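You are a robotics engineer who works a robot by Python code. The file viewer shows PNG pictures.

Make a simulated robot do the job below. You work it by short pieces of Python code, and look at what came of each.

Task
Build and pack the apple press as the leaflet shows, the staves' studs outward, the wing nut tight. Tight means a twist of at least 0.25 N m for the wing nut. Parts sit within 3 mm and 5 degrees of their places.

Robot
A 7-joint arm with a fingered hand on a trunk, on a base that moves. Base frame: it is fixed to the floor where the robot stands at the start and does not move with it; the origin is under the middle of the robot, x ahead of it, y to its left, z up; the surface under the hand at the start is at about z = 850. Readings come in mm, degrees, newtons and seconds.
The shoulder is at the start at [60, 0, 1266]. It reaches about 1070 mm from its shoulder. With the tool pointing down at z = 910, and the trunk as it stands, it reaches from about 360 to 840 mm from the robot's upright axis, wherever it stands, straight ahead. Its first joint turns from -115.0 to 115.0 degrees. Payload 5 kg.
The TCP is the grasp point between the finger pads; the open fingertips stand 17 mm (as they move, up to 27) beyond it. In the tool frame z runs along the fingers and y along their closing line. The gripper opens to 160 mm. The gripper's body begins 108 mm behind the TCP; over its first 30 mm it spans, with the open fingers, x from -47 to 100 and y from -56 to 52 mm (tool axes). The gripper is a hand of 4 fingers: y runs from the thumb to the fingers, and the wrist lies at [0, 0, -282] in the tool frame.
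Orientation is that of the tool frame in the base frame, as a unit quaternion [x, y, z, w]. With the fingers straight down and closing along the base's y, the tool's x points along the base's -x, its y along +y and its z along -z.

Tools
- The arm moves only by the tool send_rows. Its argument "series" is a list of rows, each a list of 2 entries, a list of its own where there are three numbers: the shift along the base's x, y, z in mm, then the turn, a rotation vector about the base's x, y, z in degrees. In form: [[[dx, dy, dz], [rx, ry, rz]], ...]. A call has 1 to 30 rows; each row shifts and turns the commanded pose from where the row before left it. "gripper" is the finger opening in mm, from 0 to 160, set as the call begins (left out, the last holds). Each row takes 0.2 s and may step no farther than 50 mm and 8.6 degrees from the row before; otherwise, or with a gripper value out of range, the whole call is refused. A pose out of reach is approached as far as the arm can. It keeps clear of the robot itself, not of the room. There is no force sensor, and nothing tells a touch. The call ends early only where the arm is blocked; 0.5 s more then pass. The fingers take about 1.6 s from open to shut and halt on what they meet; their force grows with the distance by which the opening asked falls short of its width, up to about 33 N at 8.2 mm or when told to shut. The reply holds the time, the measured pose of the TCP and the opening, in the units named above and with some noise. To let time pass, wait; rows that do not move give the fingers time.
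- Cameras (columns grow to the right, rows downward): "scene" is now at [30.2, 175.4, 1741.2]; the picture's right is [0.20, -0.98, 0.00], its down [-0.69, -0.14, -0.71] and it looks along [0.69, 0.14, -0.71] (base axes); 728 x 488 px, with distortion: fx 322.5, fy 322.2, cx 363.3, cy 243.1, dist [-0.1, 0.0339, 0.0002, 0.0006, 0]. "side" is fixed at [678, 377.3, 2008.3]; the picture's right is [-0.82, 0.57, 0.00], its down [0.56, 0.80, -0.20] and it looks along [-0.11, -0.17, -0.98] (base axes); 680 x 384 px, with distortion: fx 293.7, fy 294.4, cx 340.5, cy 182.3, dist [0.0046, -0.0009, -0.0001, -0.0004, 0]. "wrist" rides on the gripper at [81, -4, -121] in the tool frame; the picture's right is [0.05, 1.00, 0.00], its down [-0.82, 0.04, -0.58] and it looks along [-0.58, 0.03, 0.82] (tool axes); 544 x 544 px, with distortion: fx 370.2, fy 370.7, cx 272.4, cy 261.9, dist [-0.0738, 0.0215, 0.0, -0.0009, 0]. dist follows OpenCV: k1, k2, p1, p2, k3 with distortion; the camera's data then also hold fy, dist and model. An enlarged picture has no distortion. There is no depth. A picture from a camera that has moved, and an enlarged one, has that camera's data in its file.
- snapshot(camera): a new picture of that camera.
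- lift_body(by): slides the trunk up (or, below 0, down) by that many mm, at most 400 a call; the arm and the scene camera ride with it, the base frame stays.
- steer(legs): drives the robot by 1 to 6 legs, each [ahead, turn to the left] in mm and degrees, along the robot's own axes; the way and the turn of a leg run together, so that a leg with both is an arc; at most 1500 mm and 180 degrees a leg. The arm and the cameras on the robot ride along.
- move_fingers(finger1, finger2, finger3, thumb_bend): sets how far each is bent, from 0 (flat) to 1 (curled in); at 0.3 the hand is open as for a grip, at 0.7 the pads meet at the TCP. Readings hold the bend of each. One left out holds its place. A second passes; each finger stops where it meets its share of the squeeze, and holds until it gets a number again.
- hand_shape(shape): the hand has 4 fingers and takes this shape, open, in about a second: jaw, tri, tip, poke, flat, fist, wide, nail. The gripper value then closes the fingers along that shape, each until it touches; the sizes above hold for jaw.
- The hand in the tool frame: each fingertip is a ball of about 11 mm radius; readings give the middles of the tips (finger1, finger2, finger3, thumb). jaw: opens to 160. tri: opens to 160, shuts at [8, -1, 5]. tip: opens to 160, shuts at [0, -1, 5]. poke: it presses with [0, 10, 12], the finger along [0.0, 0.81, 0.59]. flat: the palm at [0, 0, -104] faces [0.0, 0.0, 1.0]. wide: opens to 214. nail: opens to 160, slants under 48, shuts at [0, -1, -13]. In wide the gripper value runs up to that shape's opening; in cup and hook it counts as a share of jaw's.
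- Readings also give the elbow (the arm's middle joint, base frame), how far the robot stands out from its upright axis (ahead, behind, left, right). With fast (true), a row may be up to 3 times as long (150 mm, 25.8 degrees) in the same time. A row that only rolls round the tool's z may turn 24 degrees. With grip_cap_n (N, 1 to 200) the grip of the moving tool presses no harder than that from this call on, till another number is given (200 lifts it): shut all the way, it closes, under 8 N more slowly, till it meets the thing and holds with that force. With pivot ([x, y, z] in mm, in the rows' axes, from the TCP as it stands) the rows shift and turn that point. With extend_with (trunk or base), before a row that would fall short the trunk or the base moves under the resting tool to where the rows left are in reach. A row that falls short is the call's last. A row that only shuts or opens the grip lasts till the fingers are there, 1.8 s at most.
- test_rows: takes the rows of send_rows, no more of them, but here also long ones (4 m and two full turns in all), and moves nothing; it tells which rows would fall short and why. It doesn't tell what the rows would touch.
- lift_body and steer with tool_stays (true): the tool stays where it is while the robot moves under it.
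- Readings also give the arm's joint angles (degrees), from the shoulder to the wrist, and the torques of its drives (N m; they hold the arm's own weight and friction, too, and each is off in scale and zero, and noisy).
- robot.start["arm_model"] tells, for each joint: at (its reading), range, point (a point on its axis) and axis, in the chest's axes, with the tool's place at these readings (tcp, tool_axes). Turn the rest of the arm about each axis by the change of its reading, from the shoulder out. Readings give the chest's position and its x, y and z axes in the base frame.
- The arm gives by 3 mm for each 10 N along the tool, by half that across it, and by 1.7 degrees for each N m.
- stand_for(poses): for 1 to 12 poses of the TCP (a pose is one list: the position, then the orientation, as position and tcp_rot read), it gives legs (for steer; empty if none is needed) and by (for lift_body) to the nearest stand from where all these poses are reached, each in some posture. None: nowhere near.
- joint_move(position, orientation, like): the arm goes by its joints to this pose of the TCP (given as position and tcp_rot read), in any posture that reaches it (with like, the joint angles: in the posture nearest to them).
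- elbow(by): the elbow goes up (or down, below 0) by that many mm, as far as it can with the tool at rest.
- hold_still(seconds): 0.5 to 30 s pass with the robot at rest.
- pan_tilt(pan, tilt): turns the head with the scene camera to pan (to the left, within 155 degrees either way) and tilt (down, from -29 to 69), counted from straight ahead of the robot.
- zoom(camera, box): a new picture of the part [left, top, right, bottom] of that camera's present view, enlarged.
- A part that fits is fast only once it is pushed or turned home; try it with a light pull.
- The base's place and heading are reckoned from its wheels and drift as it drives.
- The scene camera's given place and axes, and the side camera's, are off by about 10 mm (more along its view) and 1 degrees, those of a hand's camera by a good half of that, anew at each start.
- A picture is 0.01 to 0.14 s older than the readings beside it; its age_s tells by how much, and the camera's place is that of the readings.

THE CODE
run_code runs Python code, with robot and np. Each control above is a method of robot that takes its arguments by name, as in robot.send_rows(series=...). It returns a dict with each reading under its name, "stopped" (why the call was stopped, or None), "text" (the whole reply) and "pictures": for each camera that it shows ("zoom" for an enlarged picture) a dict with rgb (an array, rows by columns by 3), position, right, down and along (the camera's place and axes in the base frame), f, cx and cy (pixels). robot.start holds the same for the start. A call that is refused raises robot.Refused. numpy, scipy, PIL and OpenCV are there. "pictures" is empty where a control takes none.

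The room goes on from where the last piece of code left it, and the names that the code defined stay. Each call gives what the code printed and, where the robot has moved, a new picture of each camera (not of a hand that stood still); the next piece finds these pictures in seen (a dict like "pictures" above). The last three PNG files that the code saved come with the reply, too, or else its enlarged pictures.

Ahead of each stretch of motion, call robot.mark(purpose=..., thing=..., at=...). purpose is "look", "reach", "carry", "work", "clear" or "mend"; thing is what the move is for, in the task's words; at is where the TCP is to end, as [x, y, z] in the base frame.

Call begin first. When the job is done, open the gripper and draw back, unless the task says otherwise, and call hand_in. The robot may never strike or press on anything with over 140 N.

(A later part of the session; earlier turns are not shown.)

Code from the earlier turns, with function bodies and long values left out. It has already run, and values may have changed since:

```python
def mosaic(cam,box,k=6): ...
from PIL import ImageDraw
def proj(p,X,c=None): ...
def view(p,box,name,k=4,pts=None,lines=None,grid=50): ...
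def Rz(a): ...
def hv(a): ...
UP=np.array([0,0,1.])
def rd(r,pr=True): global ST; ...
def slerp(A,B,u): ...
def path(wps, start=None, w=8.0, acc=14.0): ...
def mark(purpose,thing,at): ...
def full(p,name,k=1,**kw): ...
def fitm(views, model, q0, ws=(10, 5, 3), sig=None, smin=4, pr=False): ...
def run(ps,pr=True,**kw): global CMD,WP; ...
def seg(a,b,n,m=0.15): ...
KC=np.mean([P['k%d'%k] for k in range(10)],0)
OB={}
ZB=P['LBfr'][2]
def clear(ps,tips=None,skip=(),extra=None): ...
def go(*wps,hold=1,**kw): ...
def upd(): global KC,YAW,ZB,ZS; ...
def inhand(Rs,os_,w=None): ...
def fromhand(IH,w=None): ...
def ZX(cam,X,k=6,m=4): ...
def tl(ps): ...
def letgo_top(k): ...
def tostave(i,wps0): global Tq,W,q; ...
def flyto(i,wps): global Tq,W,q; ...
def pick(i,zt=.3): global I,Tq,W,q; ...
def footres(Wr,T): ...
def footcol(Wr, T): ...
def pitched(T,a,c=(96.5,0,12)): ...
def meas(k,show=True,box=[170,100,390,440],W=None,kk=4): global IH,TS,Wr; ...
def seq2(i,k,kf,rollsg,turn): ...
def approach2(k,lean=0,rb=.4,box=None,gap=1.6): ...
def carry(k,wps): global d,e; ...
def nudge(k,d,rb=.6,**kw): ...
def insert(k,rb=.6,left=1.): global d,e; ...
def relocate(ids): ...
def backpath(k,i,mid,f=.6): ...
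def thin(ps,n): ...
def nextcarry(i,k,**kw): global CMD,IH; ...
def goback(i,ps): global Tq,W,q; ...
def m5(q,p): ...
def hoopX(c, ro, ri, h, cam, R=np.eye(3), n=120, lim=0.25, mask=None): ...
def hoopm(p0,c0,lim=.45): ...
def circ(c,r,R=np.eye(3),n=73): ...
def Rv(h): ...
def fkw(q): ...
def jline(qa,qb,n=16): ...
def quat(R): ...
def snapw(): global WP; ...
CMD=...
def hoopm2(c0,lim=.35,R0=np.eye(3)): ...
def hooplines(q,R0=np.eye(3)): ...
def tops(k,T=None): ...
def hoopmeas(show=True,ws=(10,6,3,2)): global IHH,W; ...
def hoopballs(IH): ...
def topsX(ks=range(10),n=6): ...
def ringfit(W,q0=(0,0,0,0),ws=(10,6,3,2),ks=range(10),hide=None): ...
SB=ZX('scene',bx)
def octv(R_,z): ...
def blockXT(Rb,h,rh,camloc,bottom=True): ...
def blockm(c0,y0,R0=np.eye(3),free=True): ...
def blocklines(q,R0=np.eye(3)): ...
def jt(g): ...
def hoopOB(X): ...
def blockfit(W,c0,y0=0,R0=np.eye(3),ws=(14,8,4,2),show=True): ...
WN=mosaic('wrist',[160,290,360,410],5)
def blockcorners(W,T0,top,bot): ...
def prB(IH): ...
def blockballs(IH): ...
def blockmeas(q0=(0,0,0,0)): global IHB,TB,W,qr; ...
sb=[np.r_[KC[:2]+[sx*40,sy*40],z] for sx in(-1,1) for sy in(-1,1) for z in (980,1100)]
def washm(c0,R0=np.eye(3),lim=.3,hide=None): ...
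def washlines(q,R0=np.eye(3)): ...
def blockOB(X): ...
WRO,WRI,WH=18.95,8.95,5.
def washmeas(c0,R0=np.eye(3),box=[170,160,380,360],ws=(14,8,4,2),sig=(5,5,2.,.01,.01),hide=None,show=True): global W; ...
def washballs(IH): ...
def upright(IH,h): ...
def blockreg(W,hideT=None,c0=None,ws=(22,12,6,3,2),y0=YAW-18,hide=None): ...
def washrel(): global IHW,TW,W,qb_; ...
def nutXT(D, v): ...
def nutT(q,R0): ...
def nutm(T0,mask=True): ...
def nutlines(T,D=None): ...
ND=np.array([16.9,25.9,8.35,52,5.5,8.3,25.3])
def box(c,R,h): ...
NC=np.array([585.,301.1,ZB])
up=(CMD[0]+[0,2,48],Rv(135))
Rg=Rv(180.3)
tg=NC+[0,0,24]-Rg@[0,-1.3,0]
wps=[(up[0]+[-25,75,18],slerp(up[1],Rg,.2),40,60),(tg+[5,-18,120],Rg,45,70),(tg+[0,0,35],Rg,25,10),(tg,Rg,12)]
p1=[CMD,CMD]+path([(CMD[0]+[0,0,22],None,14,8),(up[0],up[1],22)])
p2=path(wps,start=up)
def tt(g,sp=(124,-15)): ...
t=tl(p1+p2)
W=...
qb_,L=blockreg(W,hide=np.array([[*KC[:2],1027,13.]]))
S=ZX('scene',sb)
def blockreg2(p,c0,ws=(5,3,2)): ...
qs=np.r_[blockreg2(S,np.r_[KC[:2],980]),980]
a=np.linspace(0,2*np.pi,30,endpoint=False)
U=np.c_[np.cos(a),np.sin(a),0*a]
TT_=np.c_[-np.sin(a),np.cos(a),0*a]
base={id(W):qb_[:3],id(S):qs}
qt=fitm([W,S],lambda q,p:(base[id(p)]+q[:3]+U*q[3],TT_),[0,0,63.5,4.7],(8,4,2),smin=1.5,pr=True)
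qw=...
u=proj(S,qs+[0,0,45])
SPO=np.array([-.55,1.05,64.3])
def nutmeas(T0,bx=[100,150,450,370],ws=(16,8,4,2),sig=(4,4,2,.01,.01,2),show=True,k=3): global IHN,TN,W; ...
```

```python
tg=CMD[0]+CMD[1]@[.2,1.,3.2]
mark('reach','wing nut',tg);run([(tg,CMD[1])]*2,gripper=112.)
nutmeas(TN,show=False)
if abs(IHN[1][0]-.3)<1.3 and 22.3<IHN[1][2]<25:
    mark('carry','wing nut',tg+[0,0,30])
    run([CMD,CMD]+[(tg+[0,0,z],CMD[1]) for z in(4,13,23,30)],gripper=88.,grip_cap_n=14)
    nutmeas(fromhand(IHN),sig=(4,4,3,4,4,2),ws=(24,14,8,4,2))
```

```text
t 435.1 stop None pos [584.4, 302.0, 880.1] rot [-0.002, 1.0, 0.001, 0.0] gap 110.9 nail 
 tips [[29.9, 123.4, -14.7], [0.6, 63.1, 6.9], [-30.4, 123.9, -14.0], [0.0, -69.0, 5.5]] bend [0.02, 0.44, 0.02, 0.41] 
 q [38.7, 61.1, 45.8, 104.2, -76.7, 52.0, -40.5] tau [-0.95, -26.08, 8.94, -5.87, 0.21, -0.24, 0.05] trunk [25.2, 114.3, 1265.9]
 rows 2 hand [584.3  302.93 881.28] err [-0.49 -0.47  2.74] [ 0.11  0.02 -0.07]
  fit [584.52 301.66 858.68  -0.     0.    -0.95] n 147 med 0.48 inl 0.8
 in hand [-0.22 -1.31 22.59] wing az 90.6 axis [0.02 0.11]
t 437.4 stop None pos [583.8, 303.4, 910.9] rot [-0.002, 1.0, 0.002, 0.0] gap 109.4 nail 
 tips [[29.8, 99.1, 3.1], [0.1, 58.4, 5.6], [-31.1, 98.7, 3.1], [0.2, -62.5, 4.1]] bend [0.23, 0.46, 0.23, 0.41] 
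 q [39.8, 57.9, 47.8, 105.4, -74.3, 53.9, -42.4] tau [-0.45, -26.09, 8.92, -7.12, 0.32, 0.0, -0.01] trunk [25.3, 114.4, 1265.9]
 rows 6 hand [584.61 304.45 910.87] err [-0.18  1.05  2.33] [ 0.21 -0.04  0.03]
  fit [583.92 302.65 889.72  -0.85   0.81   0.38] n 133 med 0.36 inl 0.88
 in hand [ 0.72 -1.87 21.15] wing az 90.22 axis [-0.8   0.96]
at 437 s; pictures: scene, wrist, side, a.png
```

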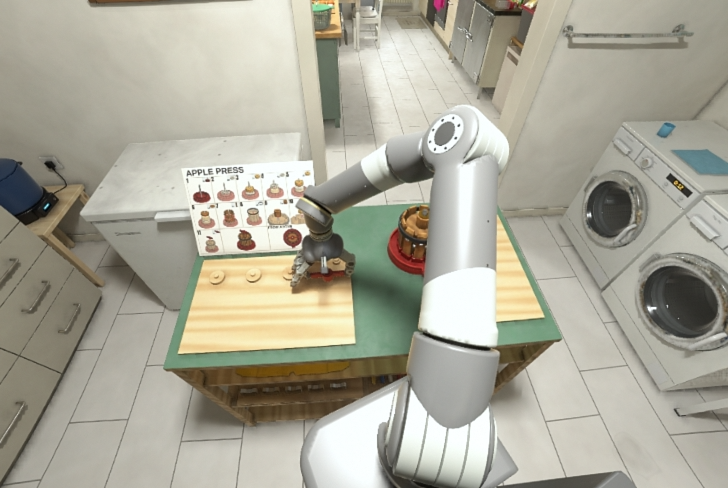

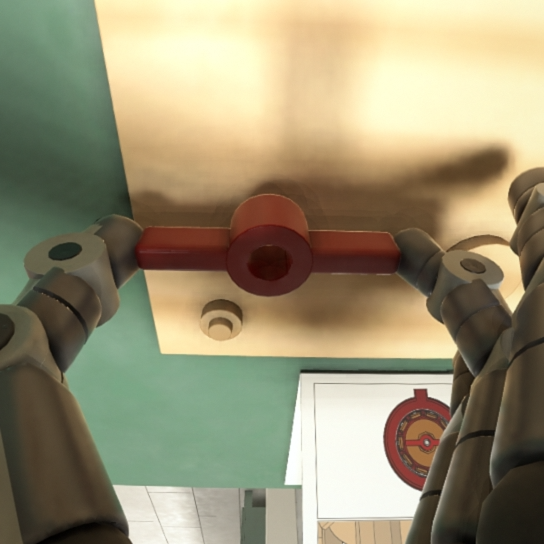

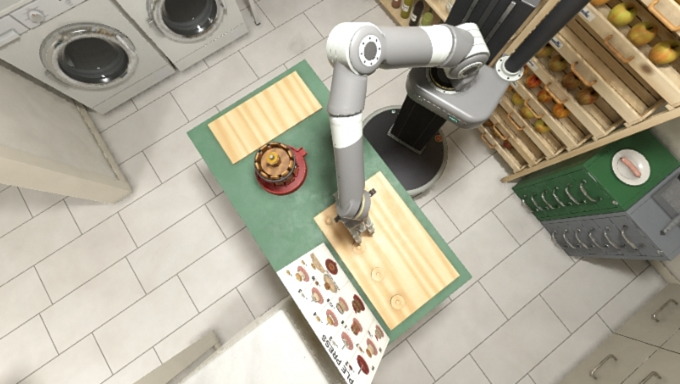

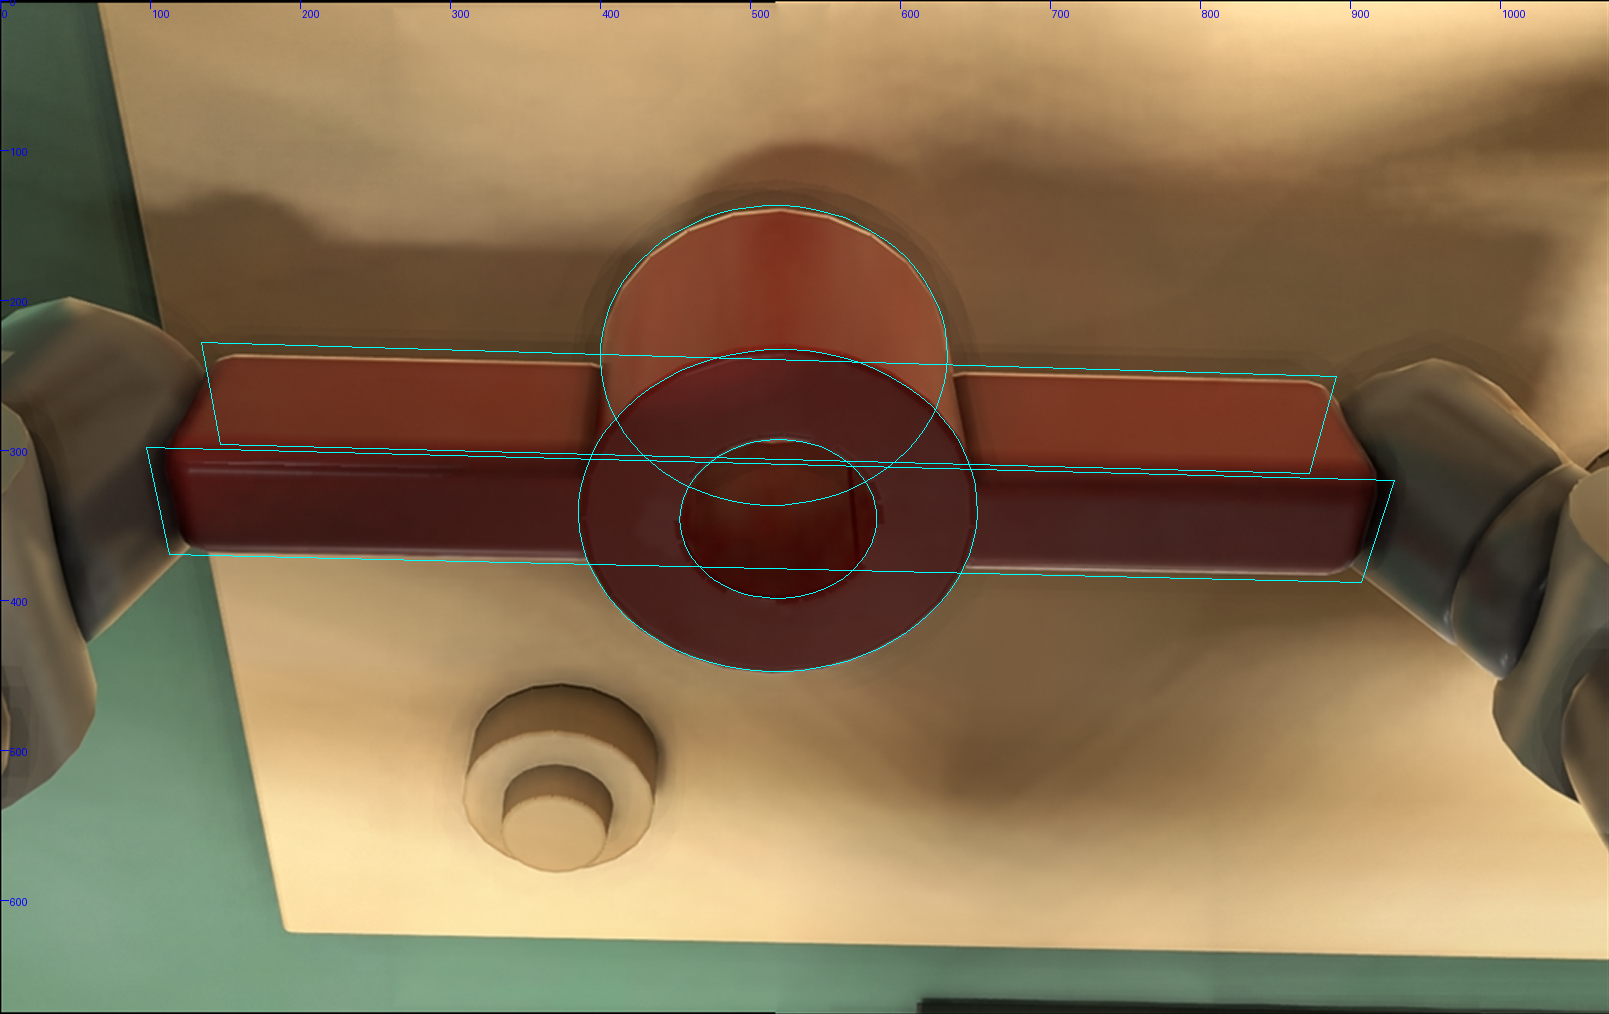

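```python
def rsil(C,T,v,out,r):
    d=C-v;d/=np.linalg.norm(d,axis=1)[:,None];n=np.cross(T,d);n/=np.linalg.norm(n,axis=1)[:,None];s=np.sign((n*out).sum(1));return C+n*s[:,None]*r
def nutXT(D,v):
    R_,H,rh,Lw,tw,z0,z1=D;r=2.;rf=.7
    a=np.linspace(0,2*np.pi,48,endpoint=False);u=np.c_[np.cos(a),np.sin(a),0*a];t=np.c_[-np.sin(a),np.cos(a),0*a]
    w=v-u*16.5;f=(u*w).sum(1)/np.linalg.norm(w,axis=1);side=np.abs(u[:,1])>.45
    N=(f>.2)&side;F=(f<-.12)&side;F2=f<-.1
    X=[rsil(u[F]*(R_-rf)+[0,0,H-rf],t[F],v,u[F]+UP,rf),rsil(u[N]*(R_-rf)+[0,0,rf],t[N],v,u[N]-UP,rf),u*rh+[0,0,H-.2]];T=[t[F],t[N],t]
    hd=np.array([v[0],v[1],0.]);L=np.linalg.norm(hd)
    if L>40:
        for sg_ in(-1,1):
            e=Rz(sg_*np.degrees(np.arccos(17/L)))@hd/L;x,tt=seg(e*R_+[0,0,1.5],e*R_+[0,0,6.5],4,0)
            if abs(e[1])>.45 or True: X.append(x);T.append(tt)
    for sx in(-1,1):
        for sy in(-1,1):
            near=(v[1]*sy-5.5)>0;z=z0+r if near else z1-r
            x,tt=seg([sx*23,sy*(tw-r),z],[sx*47,sy*(tw-r),z],12,0);X.append(rsil(x,tt,v,np.array([0,sy,-1. if near else 1.]),r));T.append(tt)
        near=(v[0]*sx-52)>0;z=z0+r if near else z1-r
        x,tt=seg([sx*(Lw-r),-2.5,z],[sx*(Lw-r),2.5,z],5,0);X.append(rsil(x,tt,v,np.array([sx,0,-1. if near else 1.]),r));T.append(tt)
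        if abs(v[1])>40:
            sy=np.sign(v[1])*(1 if not near else -1);x,tt=seg([sx*(Lw-r),sy*(tw-r),12],[sx*(Lw-r),sy*(tw-r),21],6,0);X.append(rsil(x,tt,v,np.array([sx,sy,0.]),r));T.append(tt)
    return np.concatenate(X),np.concatenate(T)
# joint fit of the sizes over three pictures
views=[SB,WN,W];T0s=[(Rz(90.3),np.array([585.4,301.6,ZB])),(Rz(90.3),np.array([583.8,300.3,856.8])),TN];ms=[nutm(T,p is W) for T,p in zip(T0s,views)]
ix={id(p):i for i,p in enumerate(views)}
def mall(q,p): i=ix[id(p)];return ms[i](np.r_[q[6*i:6*i+6],q[18:]],p)
q0=np.r_[np.concatenate([np.r_[T[1],0,0,0] for T in T0s]),ND]
sg=np.r_[3,3,.01,.01,.01,2, 3,3,1,.2,.2,2, 3,3,3,3,3,2, .05,1,1,1,1,2,2]
q=fitm(views,mall,q0,(7,4,3,2),sig=sg,smin=1.5,pr=True);ND=q[18:].copy()
TN=nutT(q[12:18],TN[0]);IHN=inhand(*TN,W);print(IHN[1],np.degrees(IHN[0][:2,2]))
def dots(p,m,q_,name,k):
    X,_=m(q_,p);im=full(p,None,k);d_=ImageDraw.Draw(im)
    for u_,v_ in proj(p,X)*k: d_.ellipse([u_-1.5,v_-1.5,u_+1.5,v_+1.5],fill=(0,255,255))
    im.save(name)
dots(W,mall,q,'a.png',1.5);dots(WN,mall,q,'b.png',1.5)
```

```text
fit [585.29 301.6  857.74  -0.     0.    -0.04 584.17 300.55 856.9    0.23   0.    -0.33 584.28 302.6  889.46  -0.12  -0.39   0.    17.01  26.18   8.32  51.83
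   5.61   8.31  25.67] n 470 med 0.19 inl 0.96
[ 0.35 -1.92 21.41] [-0.4   1.08]
at 437 s; pictures: a.png, b.png
```

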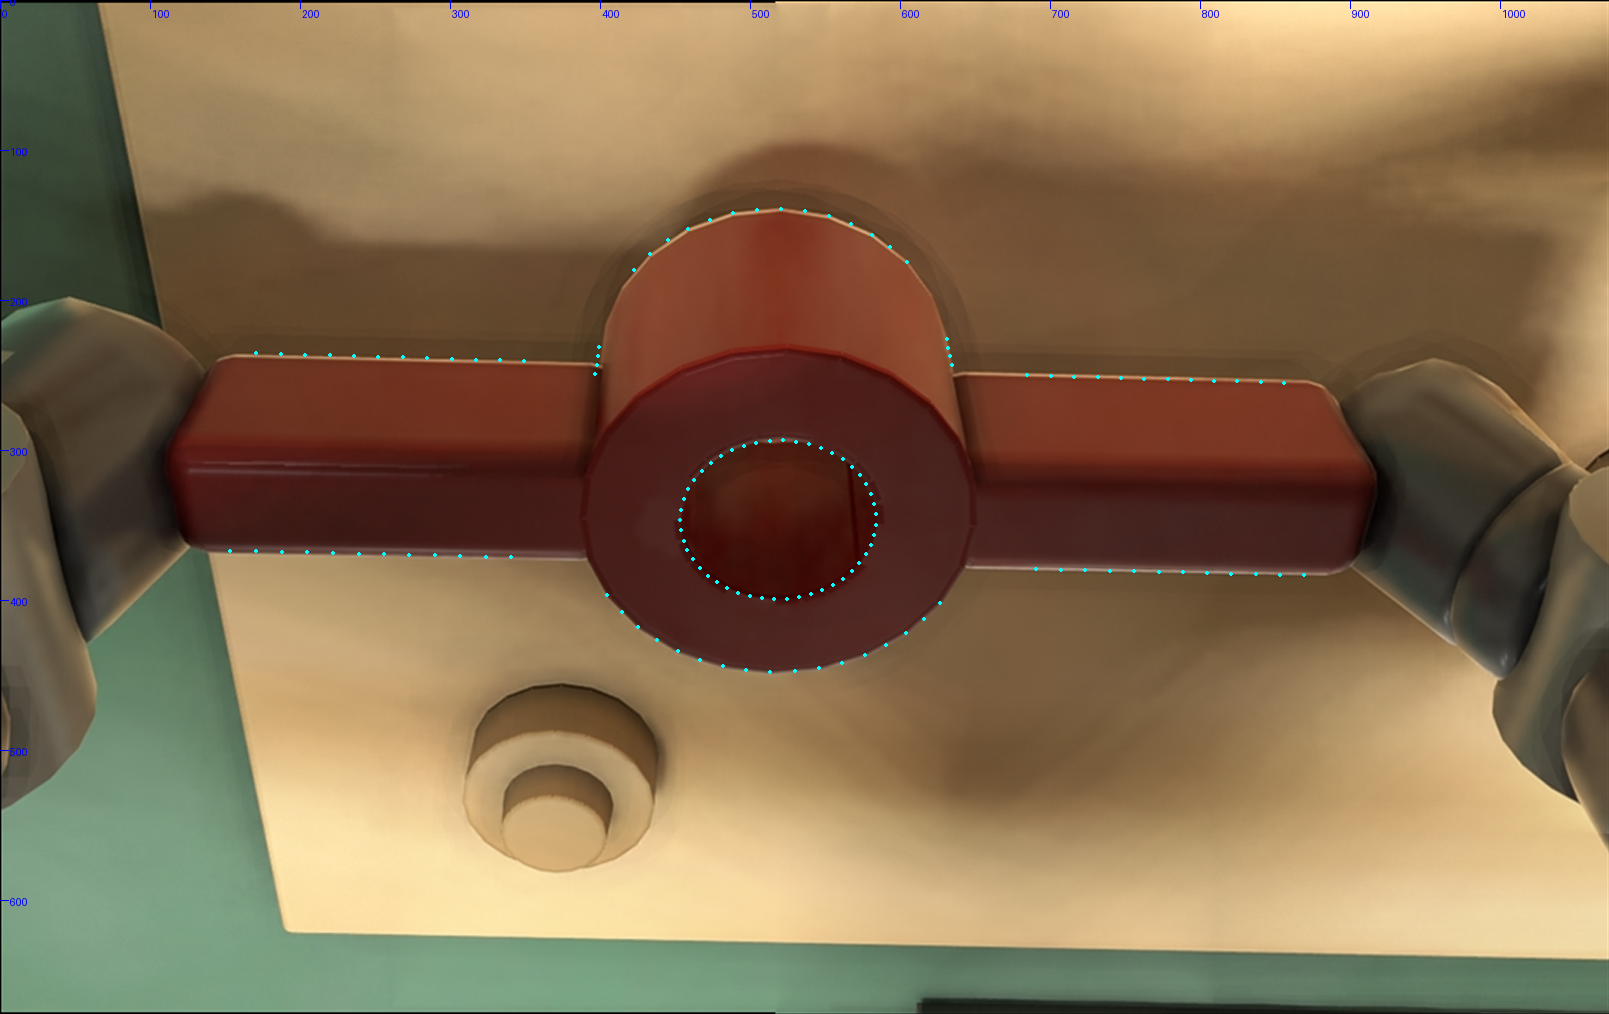

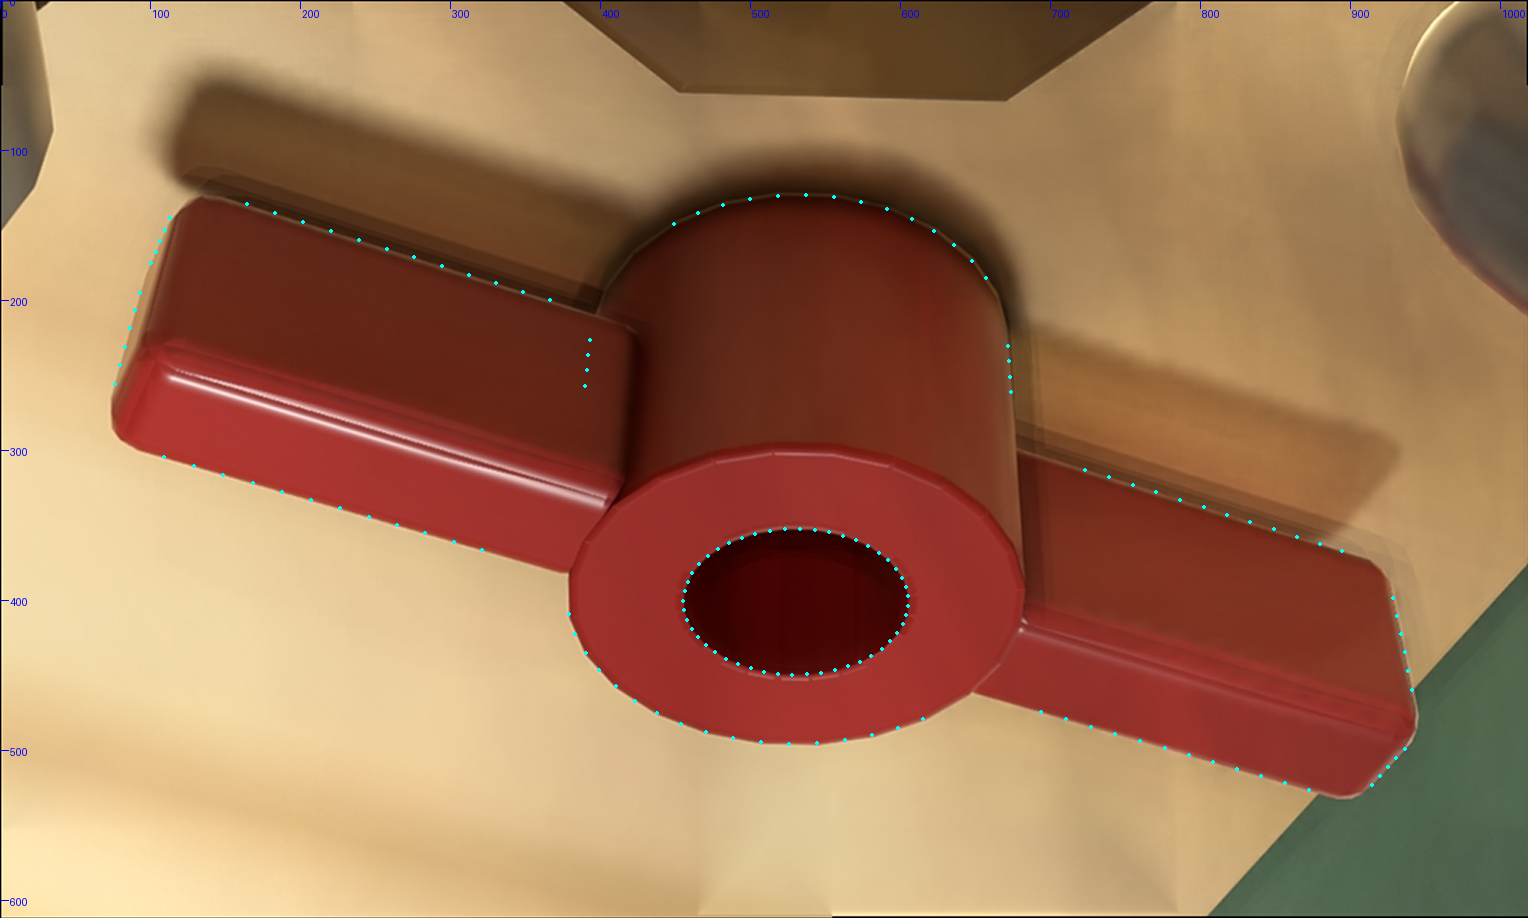

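```python
def nutballs(IH):
    a=np.linspace(0,2*np.pi,12,endpoint=False);X=np.r_[np.c_[14*np.cos(a),14*np.sin(a),0*a+3],[[x,0,13] for x in np.arange(-47,48,8)]];return np.c_[X@IH[0].T+IH[1],np.r_[np.full(12,3.),np.full(12,5.5)]]
OB.pop('nut',None)
Rt=upright(IHN,248);tg=np.r_[KC[:2]+[-.5,0],1044.3+4]-Rt@IHN[1]
u=(tg-CMD[0])*[1,1,0];u/=np.linalg.norm(u)
wps=[(CMD[0]+u*25+[0,0,160],slerp(CMD[1],Rt,.3),38,110),(tg-u*45+[0,0,34],slerp(CMD[1],Rt,.95),42,60),(tg+[0,0,11],Rt,16,6),(tg,Rt,7)]
ps=path(wps);clear(ps[1:-4],extra=nutballs(IHN));clear(ps[-4:]);t=tl(ps);print(len(ps),t[:40])
print([(round(float(np.linalg.norm((p+R@IHN[1])[:2]-KC[:2]))),round(float((p+R@IHN[1])[2]))) for p,R in ps])
```

```text
clear 11 {}
clear 4 {}
16 every row is in reach
fingertips at the 
[(324, 900), (320, 926), (315, 961), (305, 996), (283, 1026), (251, 1046), (214, 1058), (175, 1064), (136, 1070), (97, 1075), (63, 1078), (38, 1076), (21, 1070), (7, 1063), (1, 1055), (0, 1048)]
at 437 s; pictures: scene, wrist, side
```

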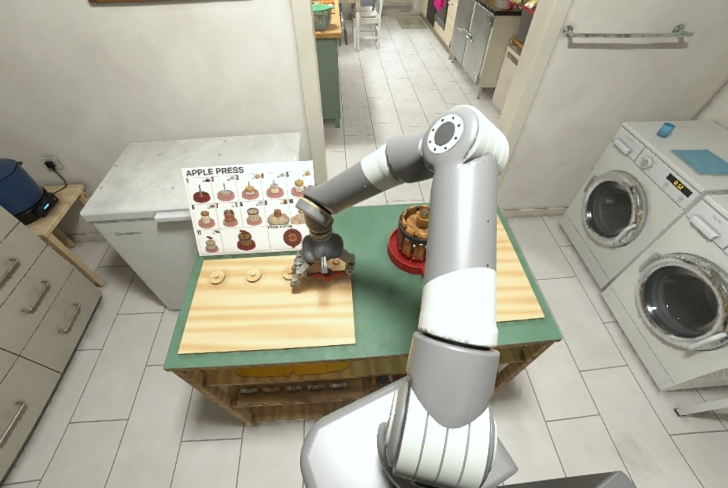

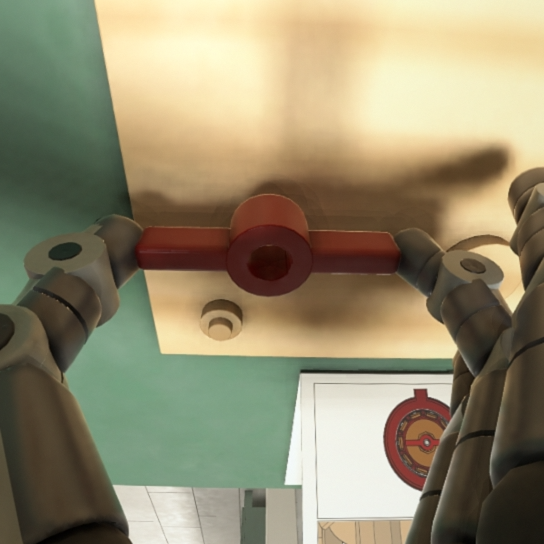

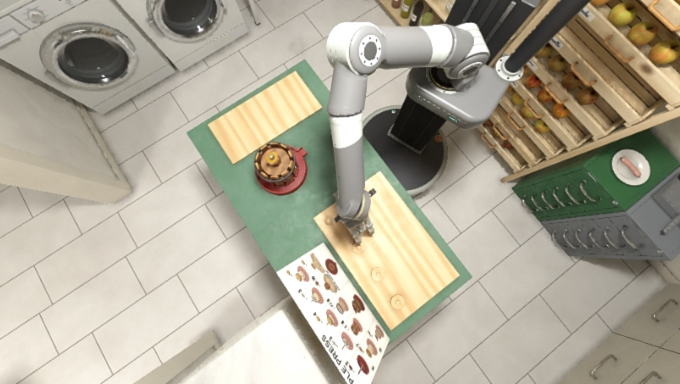

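```python
mark('carry','wing nut',tg);run(ps+[ps[-1]])
def nuthide(T):
    X=np.r_[[[0,0,z] for z in(3,10,17,23)],[[x,0,z] for x in np.arange(-48,49,6) for z in(13,21)]];return np.c_[X@T[0].T+T[1],np.r_[np.full(4,17.5),np.full(34,7.)]]
NL=[]
def nutrel(T0=None,ws=(12,8,4,2),show=True,sig=(3,3,3,3,3,3)):
    global qb_
    nutmeas(T0 or fromhand(IHN),bx=[100,90,450,350],sig=sig,ws=ws,show=False)
    qb_,L=blockreg(W,c0=np.r_[KC[:2]+[.6,-.8],980],y0=qb_[3],ws=(26,14,8,4,2),hide=np.r_[nuthide(TN),[[*KC[:2],1025,17.]]])
    if show: full(W,'a.png',1.5,lines=L+nutlines(TN)+[circ(qb_[:3]+[.16,-.31,46.9],WRO)])
    d=TN[1]-qb_[:3]-np.r_[SPO[:2],46.9];az=np.degrees(np.arctan2(TN[0][1,0],TN[0][0,0]))
    print('nut rel axis / washer top',d,'tilt',np.degrees(TN[0][:2,2]),'az %.1f'%az,'block yaw %.2f'%qb_[3],'tau7',ST['joint torques'][6],ST["joints allow a turn about the tool's z of"]);NL.append((ST['time'],d,az,W));return d
d=nutrel()
S=ZX('scene',sb);full(S,'b.png',1.6)
```

```text
t 441.0 stop None pos [699.5, -3.6, 1071.2] rot [-0.56, 0.828, 0.008, -0.003] gap 109.5 nail 
 tips [[29.8, 99.1, 3.1], [0.1, 58.4, 5.6], [-31.1, 98.7, 3.1], [0.2, -62.5, 4.1]] bend [0.23, 0.46, 0.23, 0.41] 
 q [68.0, 55.9, 57.7, 80.8, -71.5, 83.5, -166.3] tau [-1.12, -29.49, 10.35, -9.38, 0.3, -0.06, 0.08] trunk [24.5, 114.4, 1266.2]
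 rows 17 hand [ 699.25   -3.24 1070.95] err [-0.11 -0.79  1.21] [-0.3   0.    0.15]
  fit [ 700.66   -4.08 1049.52   -0.      0.01    0.19] n 132 med 0.22 inl 0.92
 in hand [ 0.3  -1.98 21.4 ] wing az 90.03 axis [-0.41  1.07]
  fit [701.45  -4.27 979.88   5.18] n 82 med 0.36 inl 0.8
nut rel axis / washer top [-0.24 -0.86 22.74] tilt [0.01 0.31] az 158.1 block yaw 5.18 tau7 0.08 [360.0, 0.0]
at 441 s; pictures: scene, wrist, side, a.png, b.png
```

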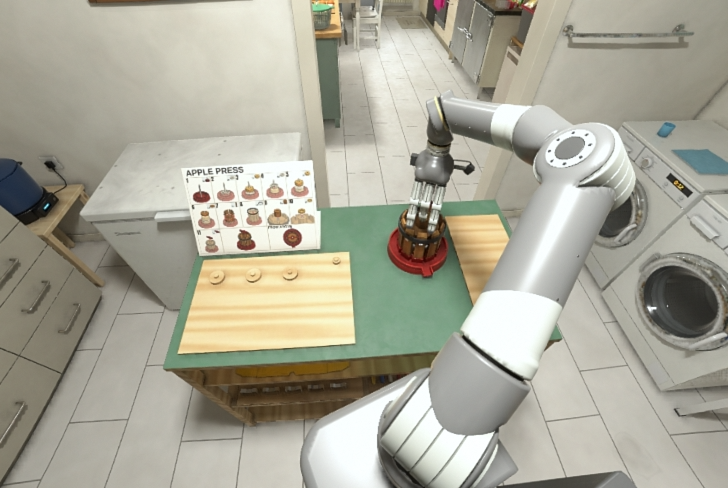

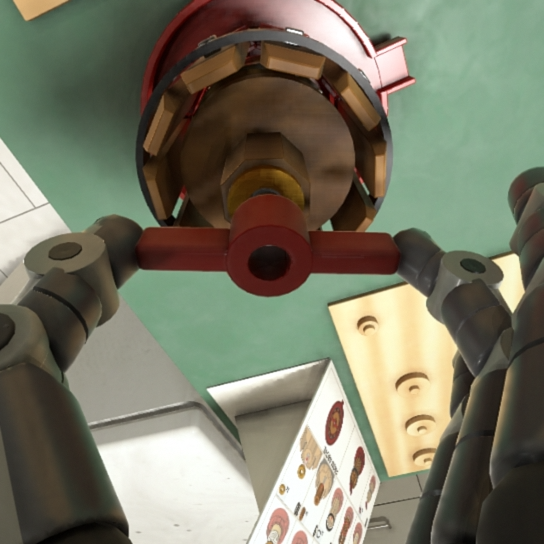

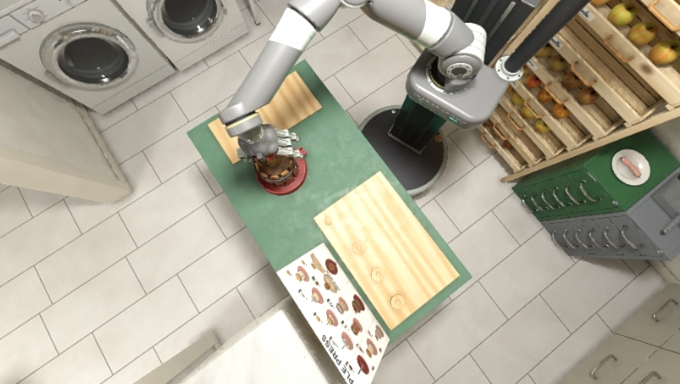

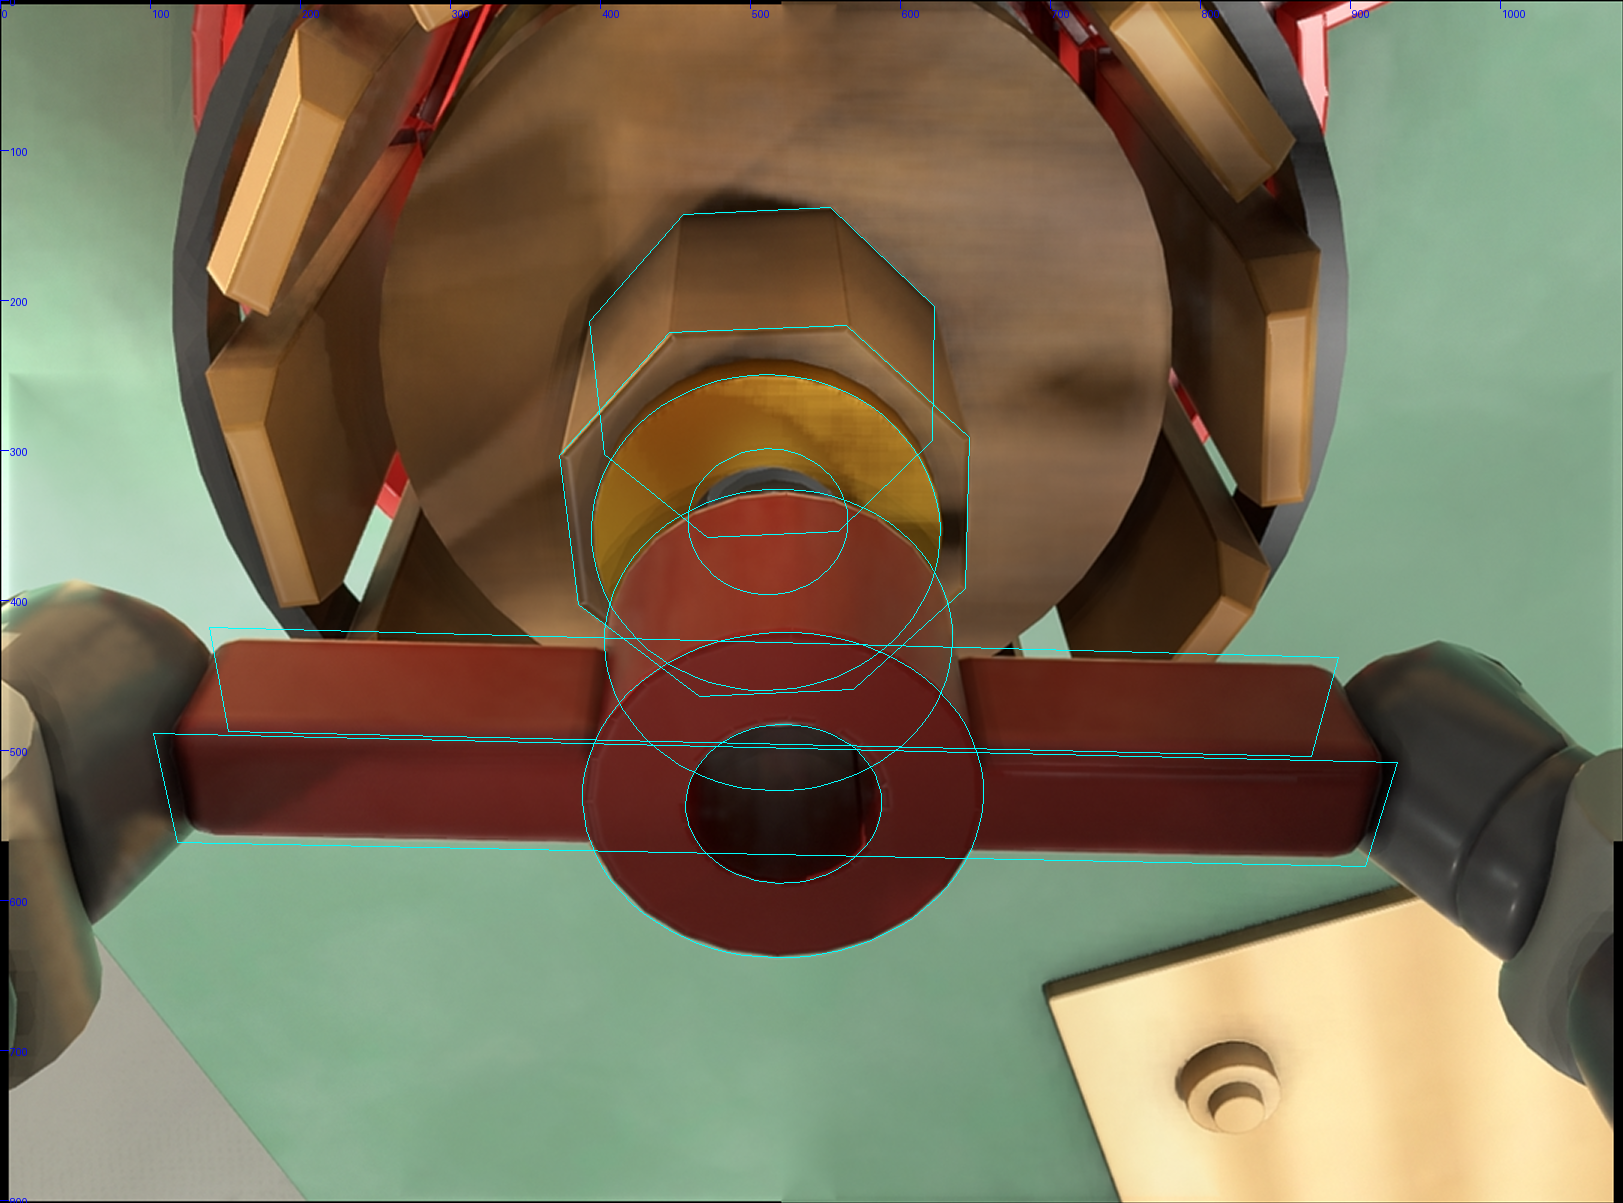

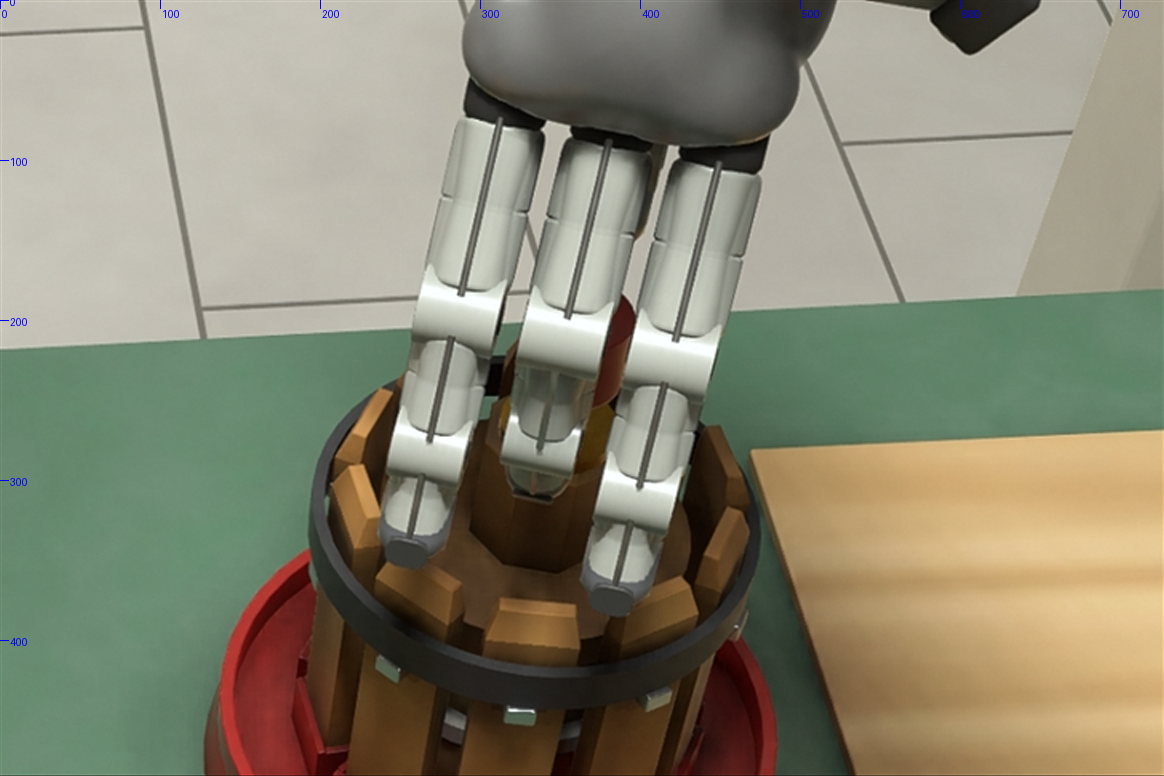

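```python
tg=CMD[0]+[.2,.6,-11.5]
mark('carry','wing nut',tg);go((np.r_[tg[:2],CMD[0][2]-3],None,3,1),(tg,None,3),hold=1)
d=nutrel()
```

```text
t 442.2 stop None pos [699.4, -1.8, 1061.7] rot [-0.56, 0.828, 0.007, -0.003] gap 109.7 nail 
 tips [[29.8, 99.1, 3.1], [0.1, 58.4, 5.6], [-31.1, 98.7, 3.1], [0.2, -62.5, 4.1]] bend [0.23, 0.46, 0.23, 0.41] 
 q [67.7, 56.6, 57.2, 81.1, -71.7, 82.2, -165.3] tau [-1.13, -28.55, 10.39, -9.47, 0.39, -0.28, 0.04] trunk [24.2, 114.4, 1266.2]
 rows 5 hand [ 699.58   -2.05 1060.78] err [ 0.02 -0.2   2.54] [-0.34 -0.14  0.06]
  fit [ 700.79   -3.   1039.57   -0.25    0.14    0.09] n 135 med 0.25 inl 0.91
 in hand [ 0.48 -1.78 21.18] wing az 89.94 axis [-0.7   1.04]
  fit [701.36  -3.74 980.5    4.97] n 81 med 0.25 inl 0.91
nut rel axis / washer top [-0.02 -0.3  12.17] tilt [0.01 0.59] az 158.1 block yaw 4.97 tau7 0.04 [360.0, 0.0]
at 442 s; pictures: scene, wrist, side, a.png
```

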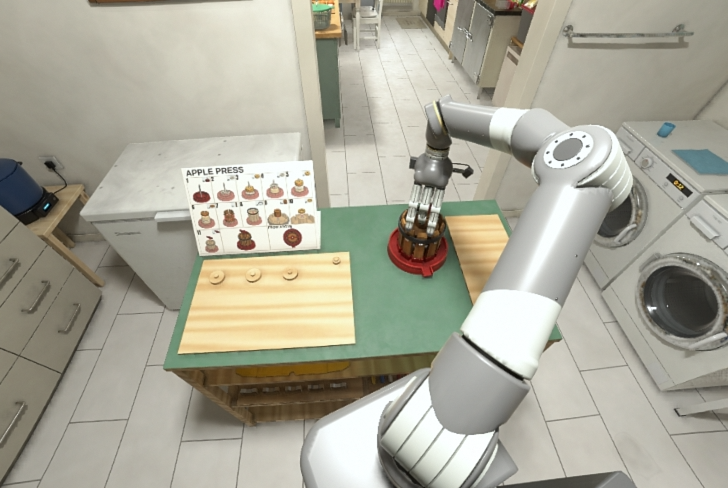

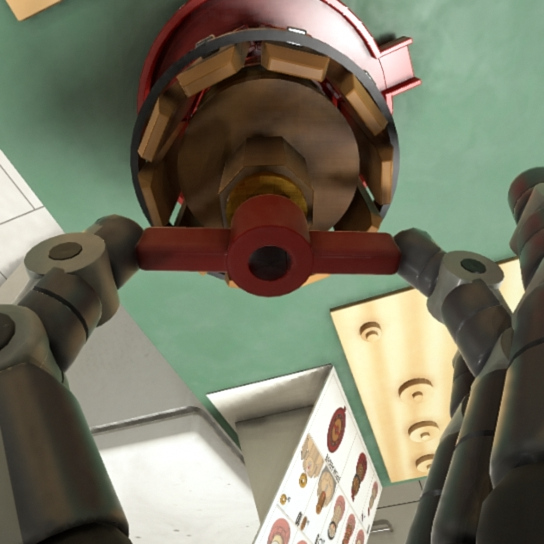

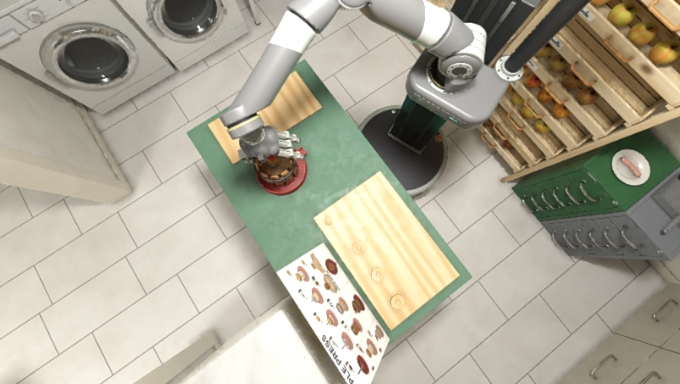

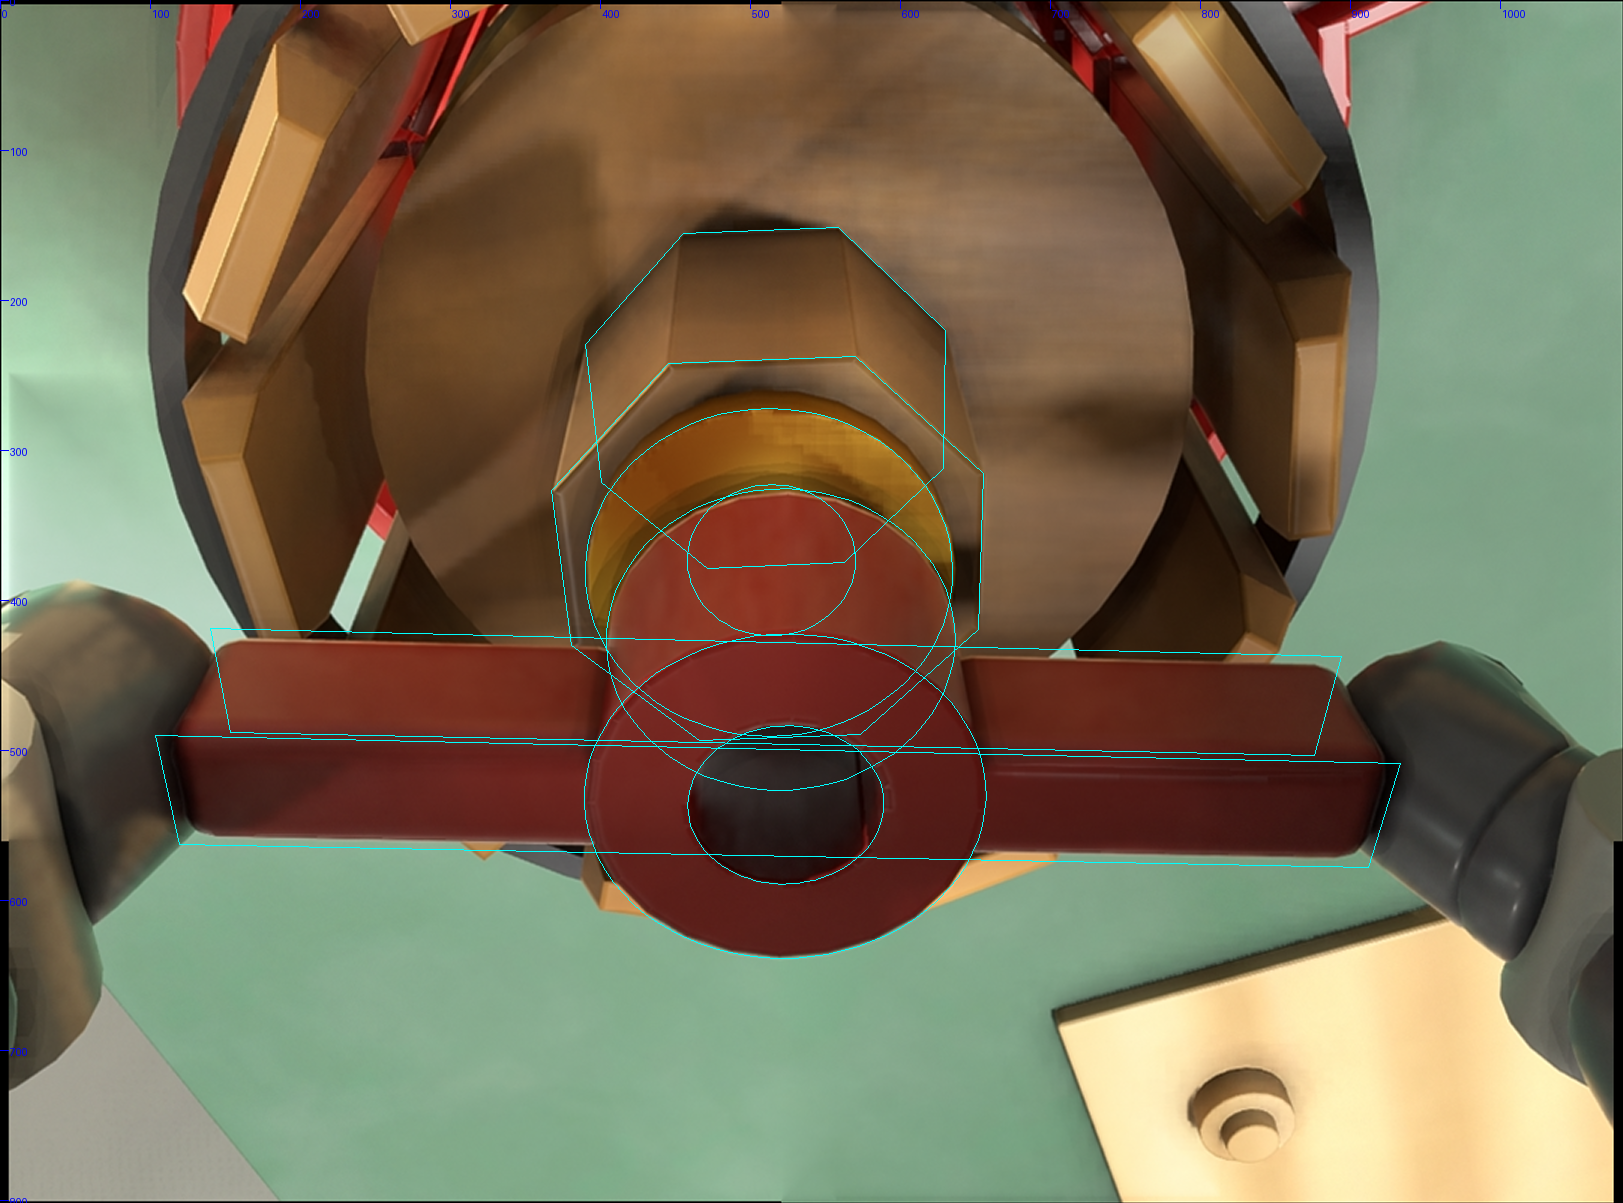

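```python
tg=CMD[0]+[0,.1,-2.5]
mark('work','wing nut',tg);run([(CMD[0]+[0,.05,-1.3],CMD[1]),(tg,CMD[1])])
d=nutrel(show=False)
```

```text
t 442.8 stop None pos [699.2, -1.7, 1061.2] rot [-0.561, 0.828, 0.006, -0.003] gap 109.2 nail 
 tips [[29.8, 99.1, 3.1], [0.1, 58.4, 5.6], [-31.1, 98.7, 3.1], [0.2, -62.5, 4.1]] bend [0.23, 0.46, 0.23, 0.41] 
 q [67.8, 56.7, 57.2, 81.2, -71.7, 82.0, -165.2] tau [-1.64, -25.42, 8.45, -8.11, 0.52, -0.03, -0.03] trunk [24.0, 113.9, 1265.7]
 rows 2 hand [ 699.38   -1.95 1060.32] err [-0.18 -0.2   4.58] [-0.34 -0.24  0.06]
  fit [ 700.9    -3.06 1039.32    0.03    0.12   -0.02] n 136 med 0.24 inl 0.93
 in hand [ 0.53 -2.09 20.97] wing az 89.96 axis [-0.71  0.92]
  fit [701.48  -3.81 980.24   4.95] n 82 med 0.26 inl 0.87
nut rel axis / washer top [-0.03 -0.31 12.18] tilt [0.03 0.57] az 158.1 block yaw 4.95 tau7 -0.03 [360.0, 0.0]
at 443 s; pictures: scene, wrist, side, 1854_zoom.png, 1855_zoom.png, 1856_zoom.png
```

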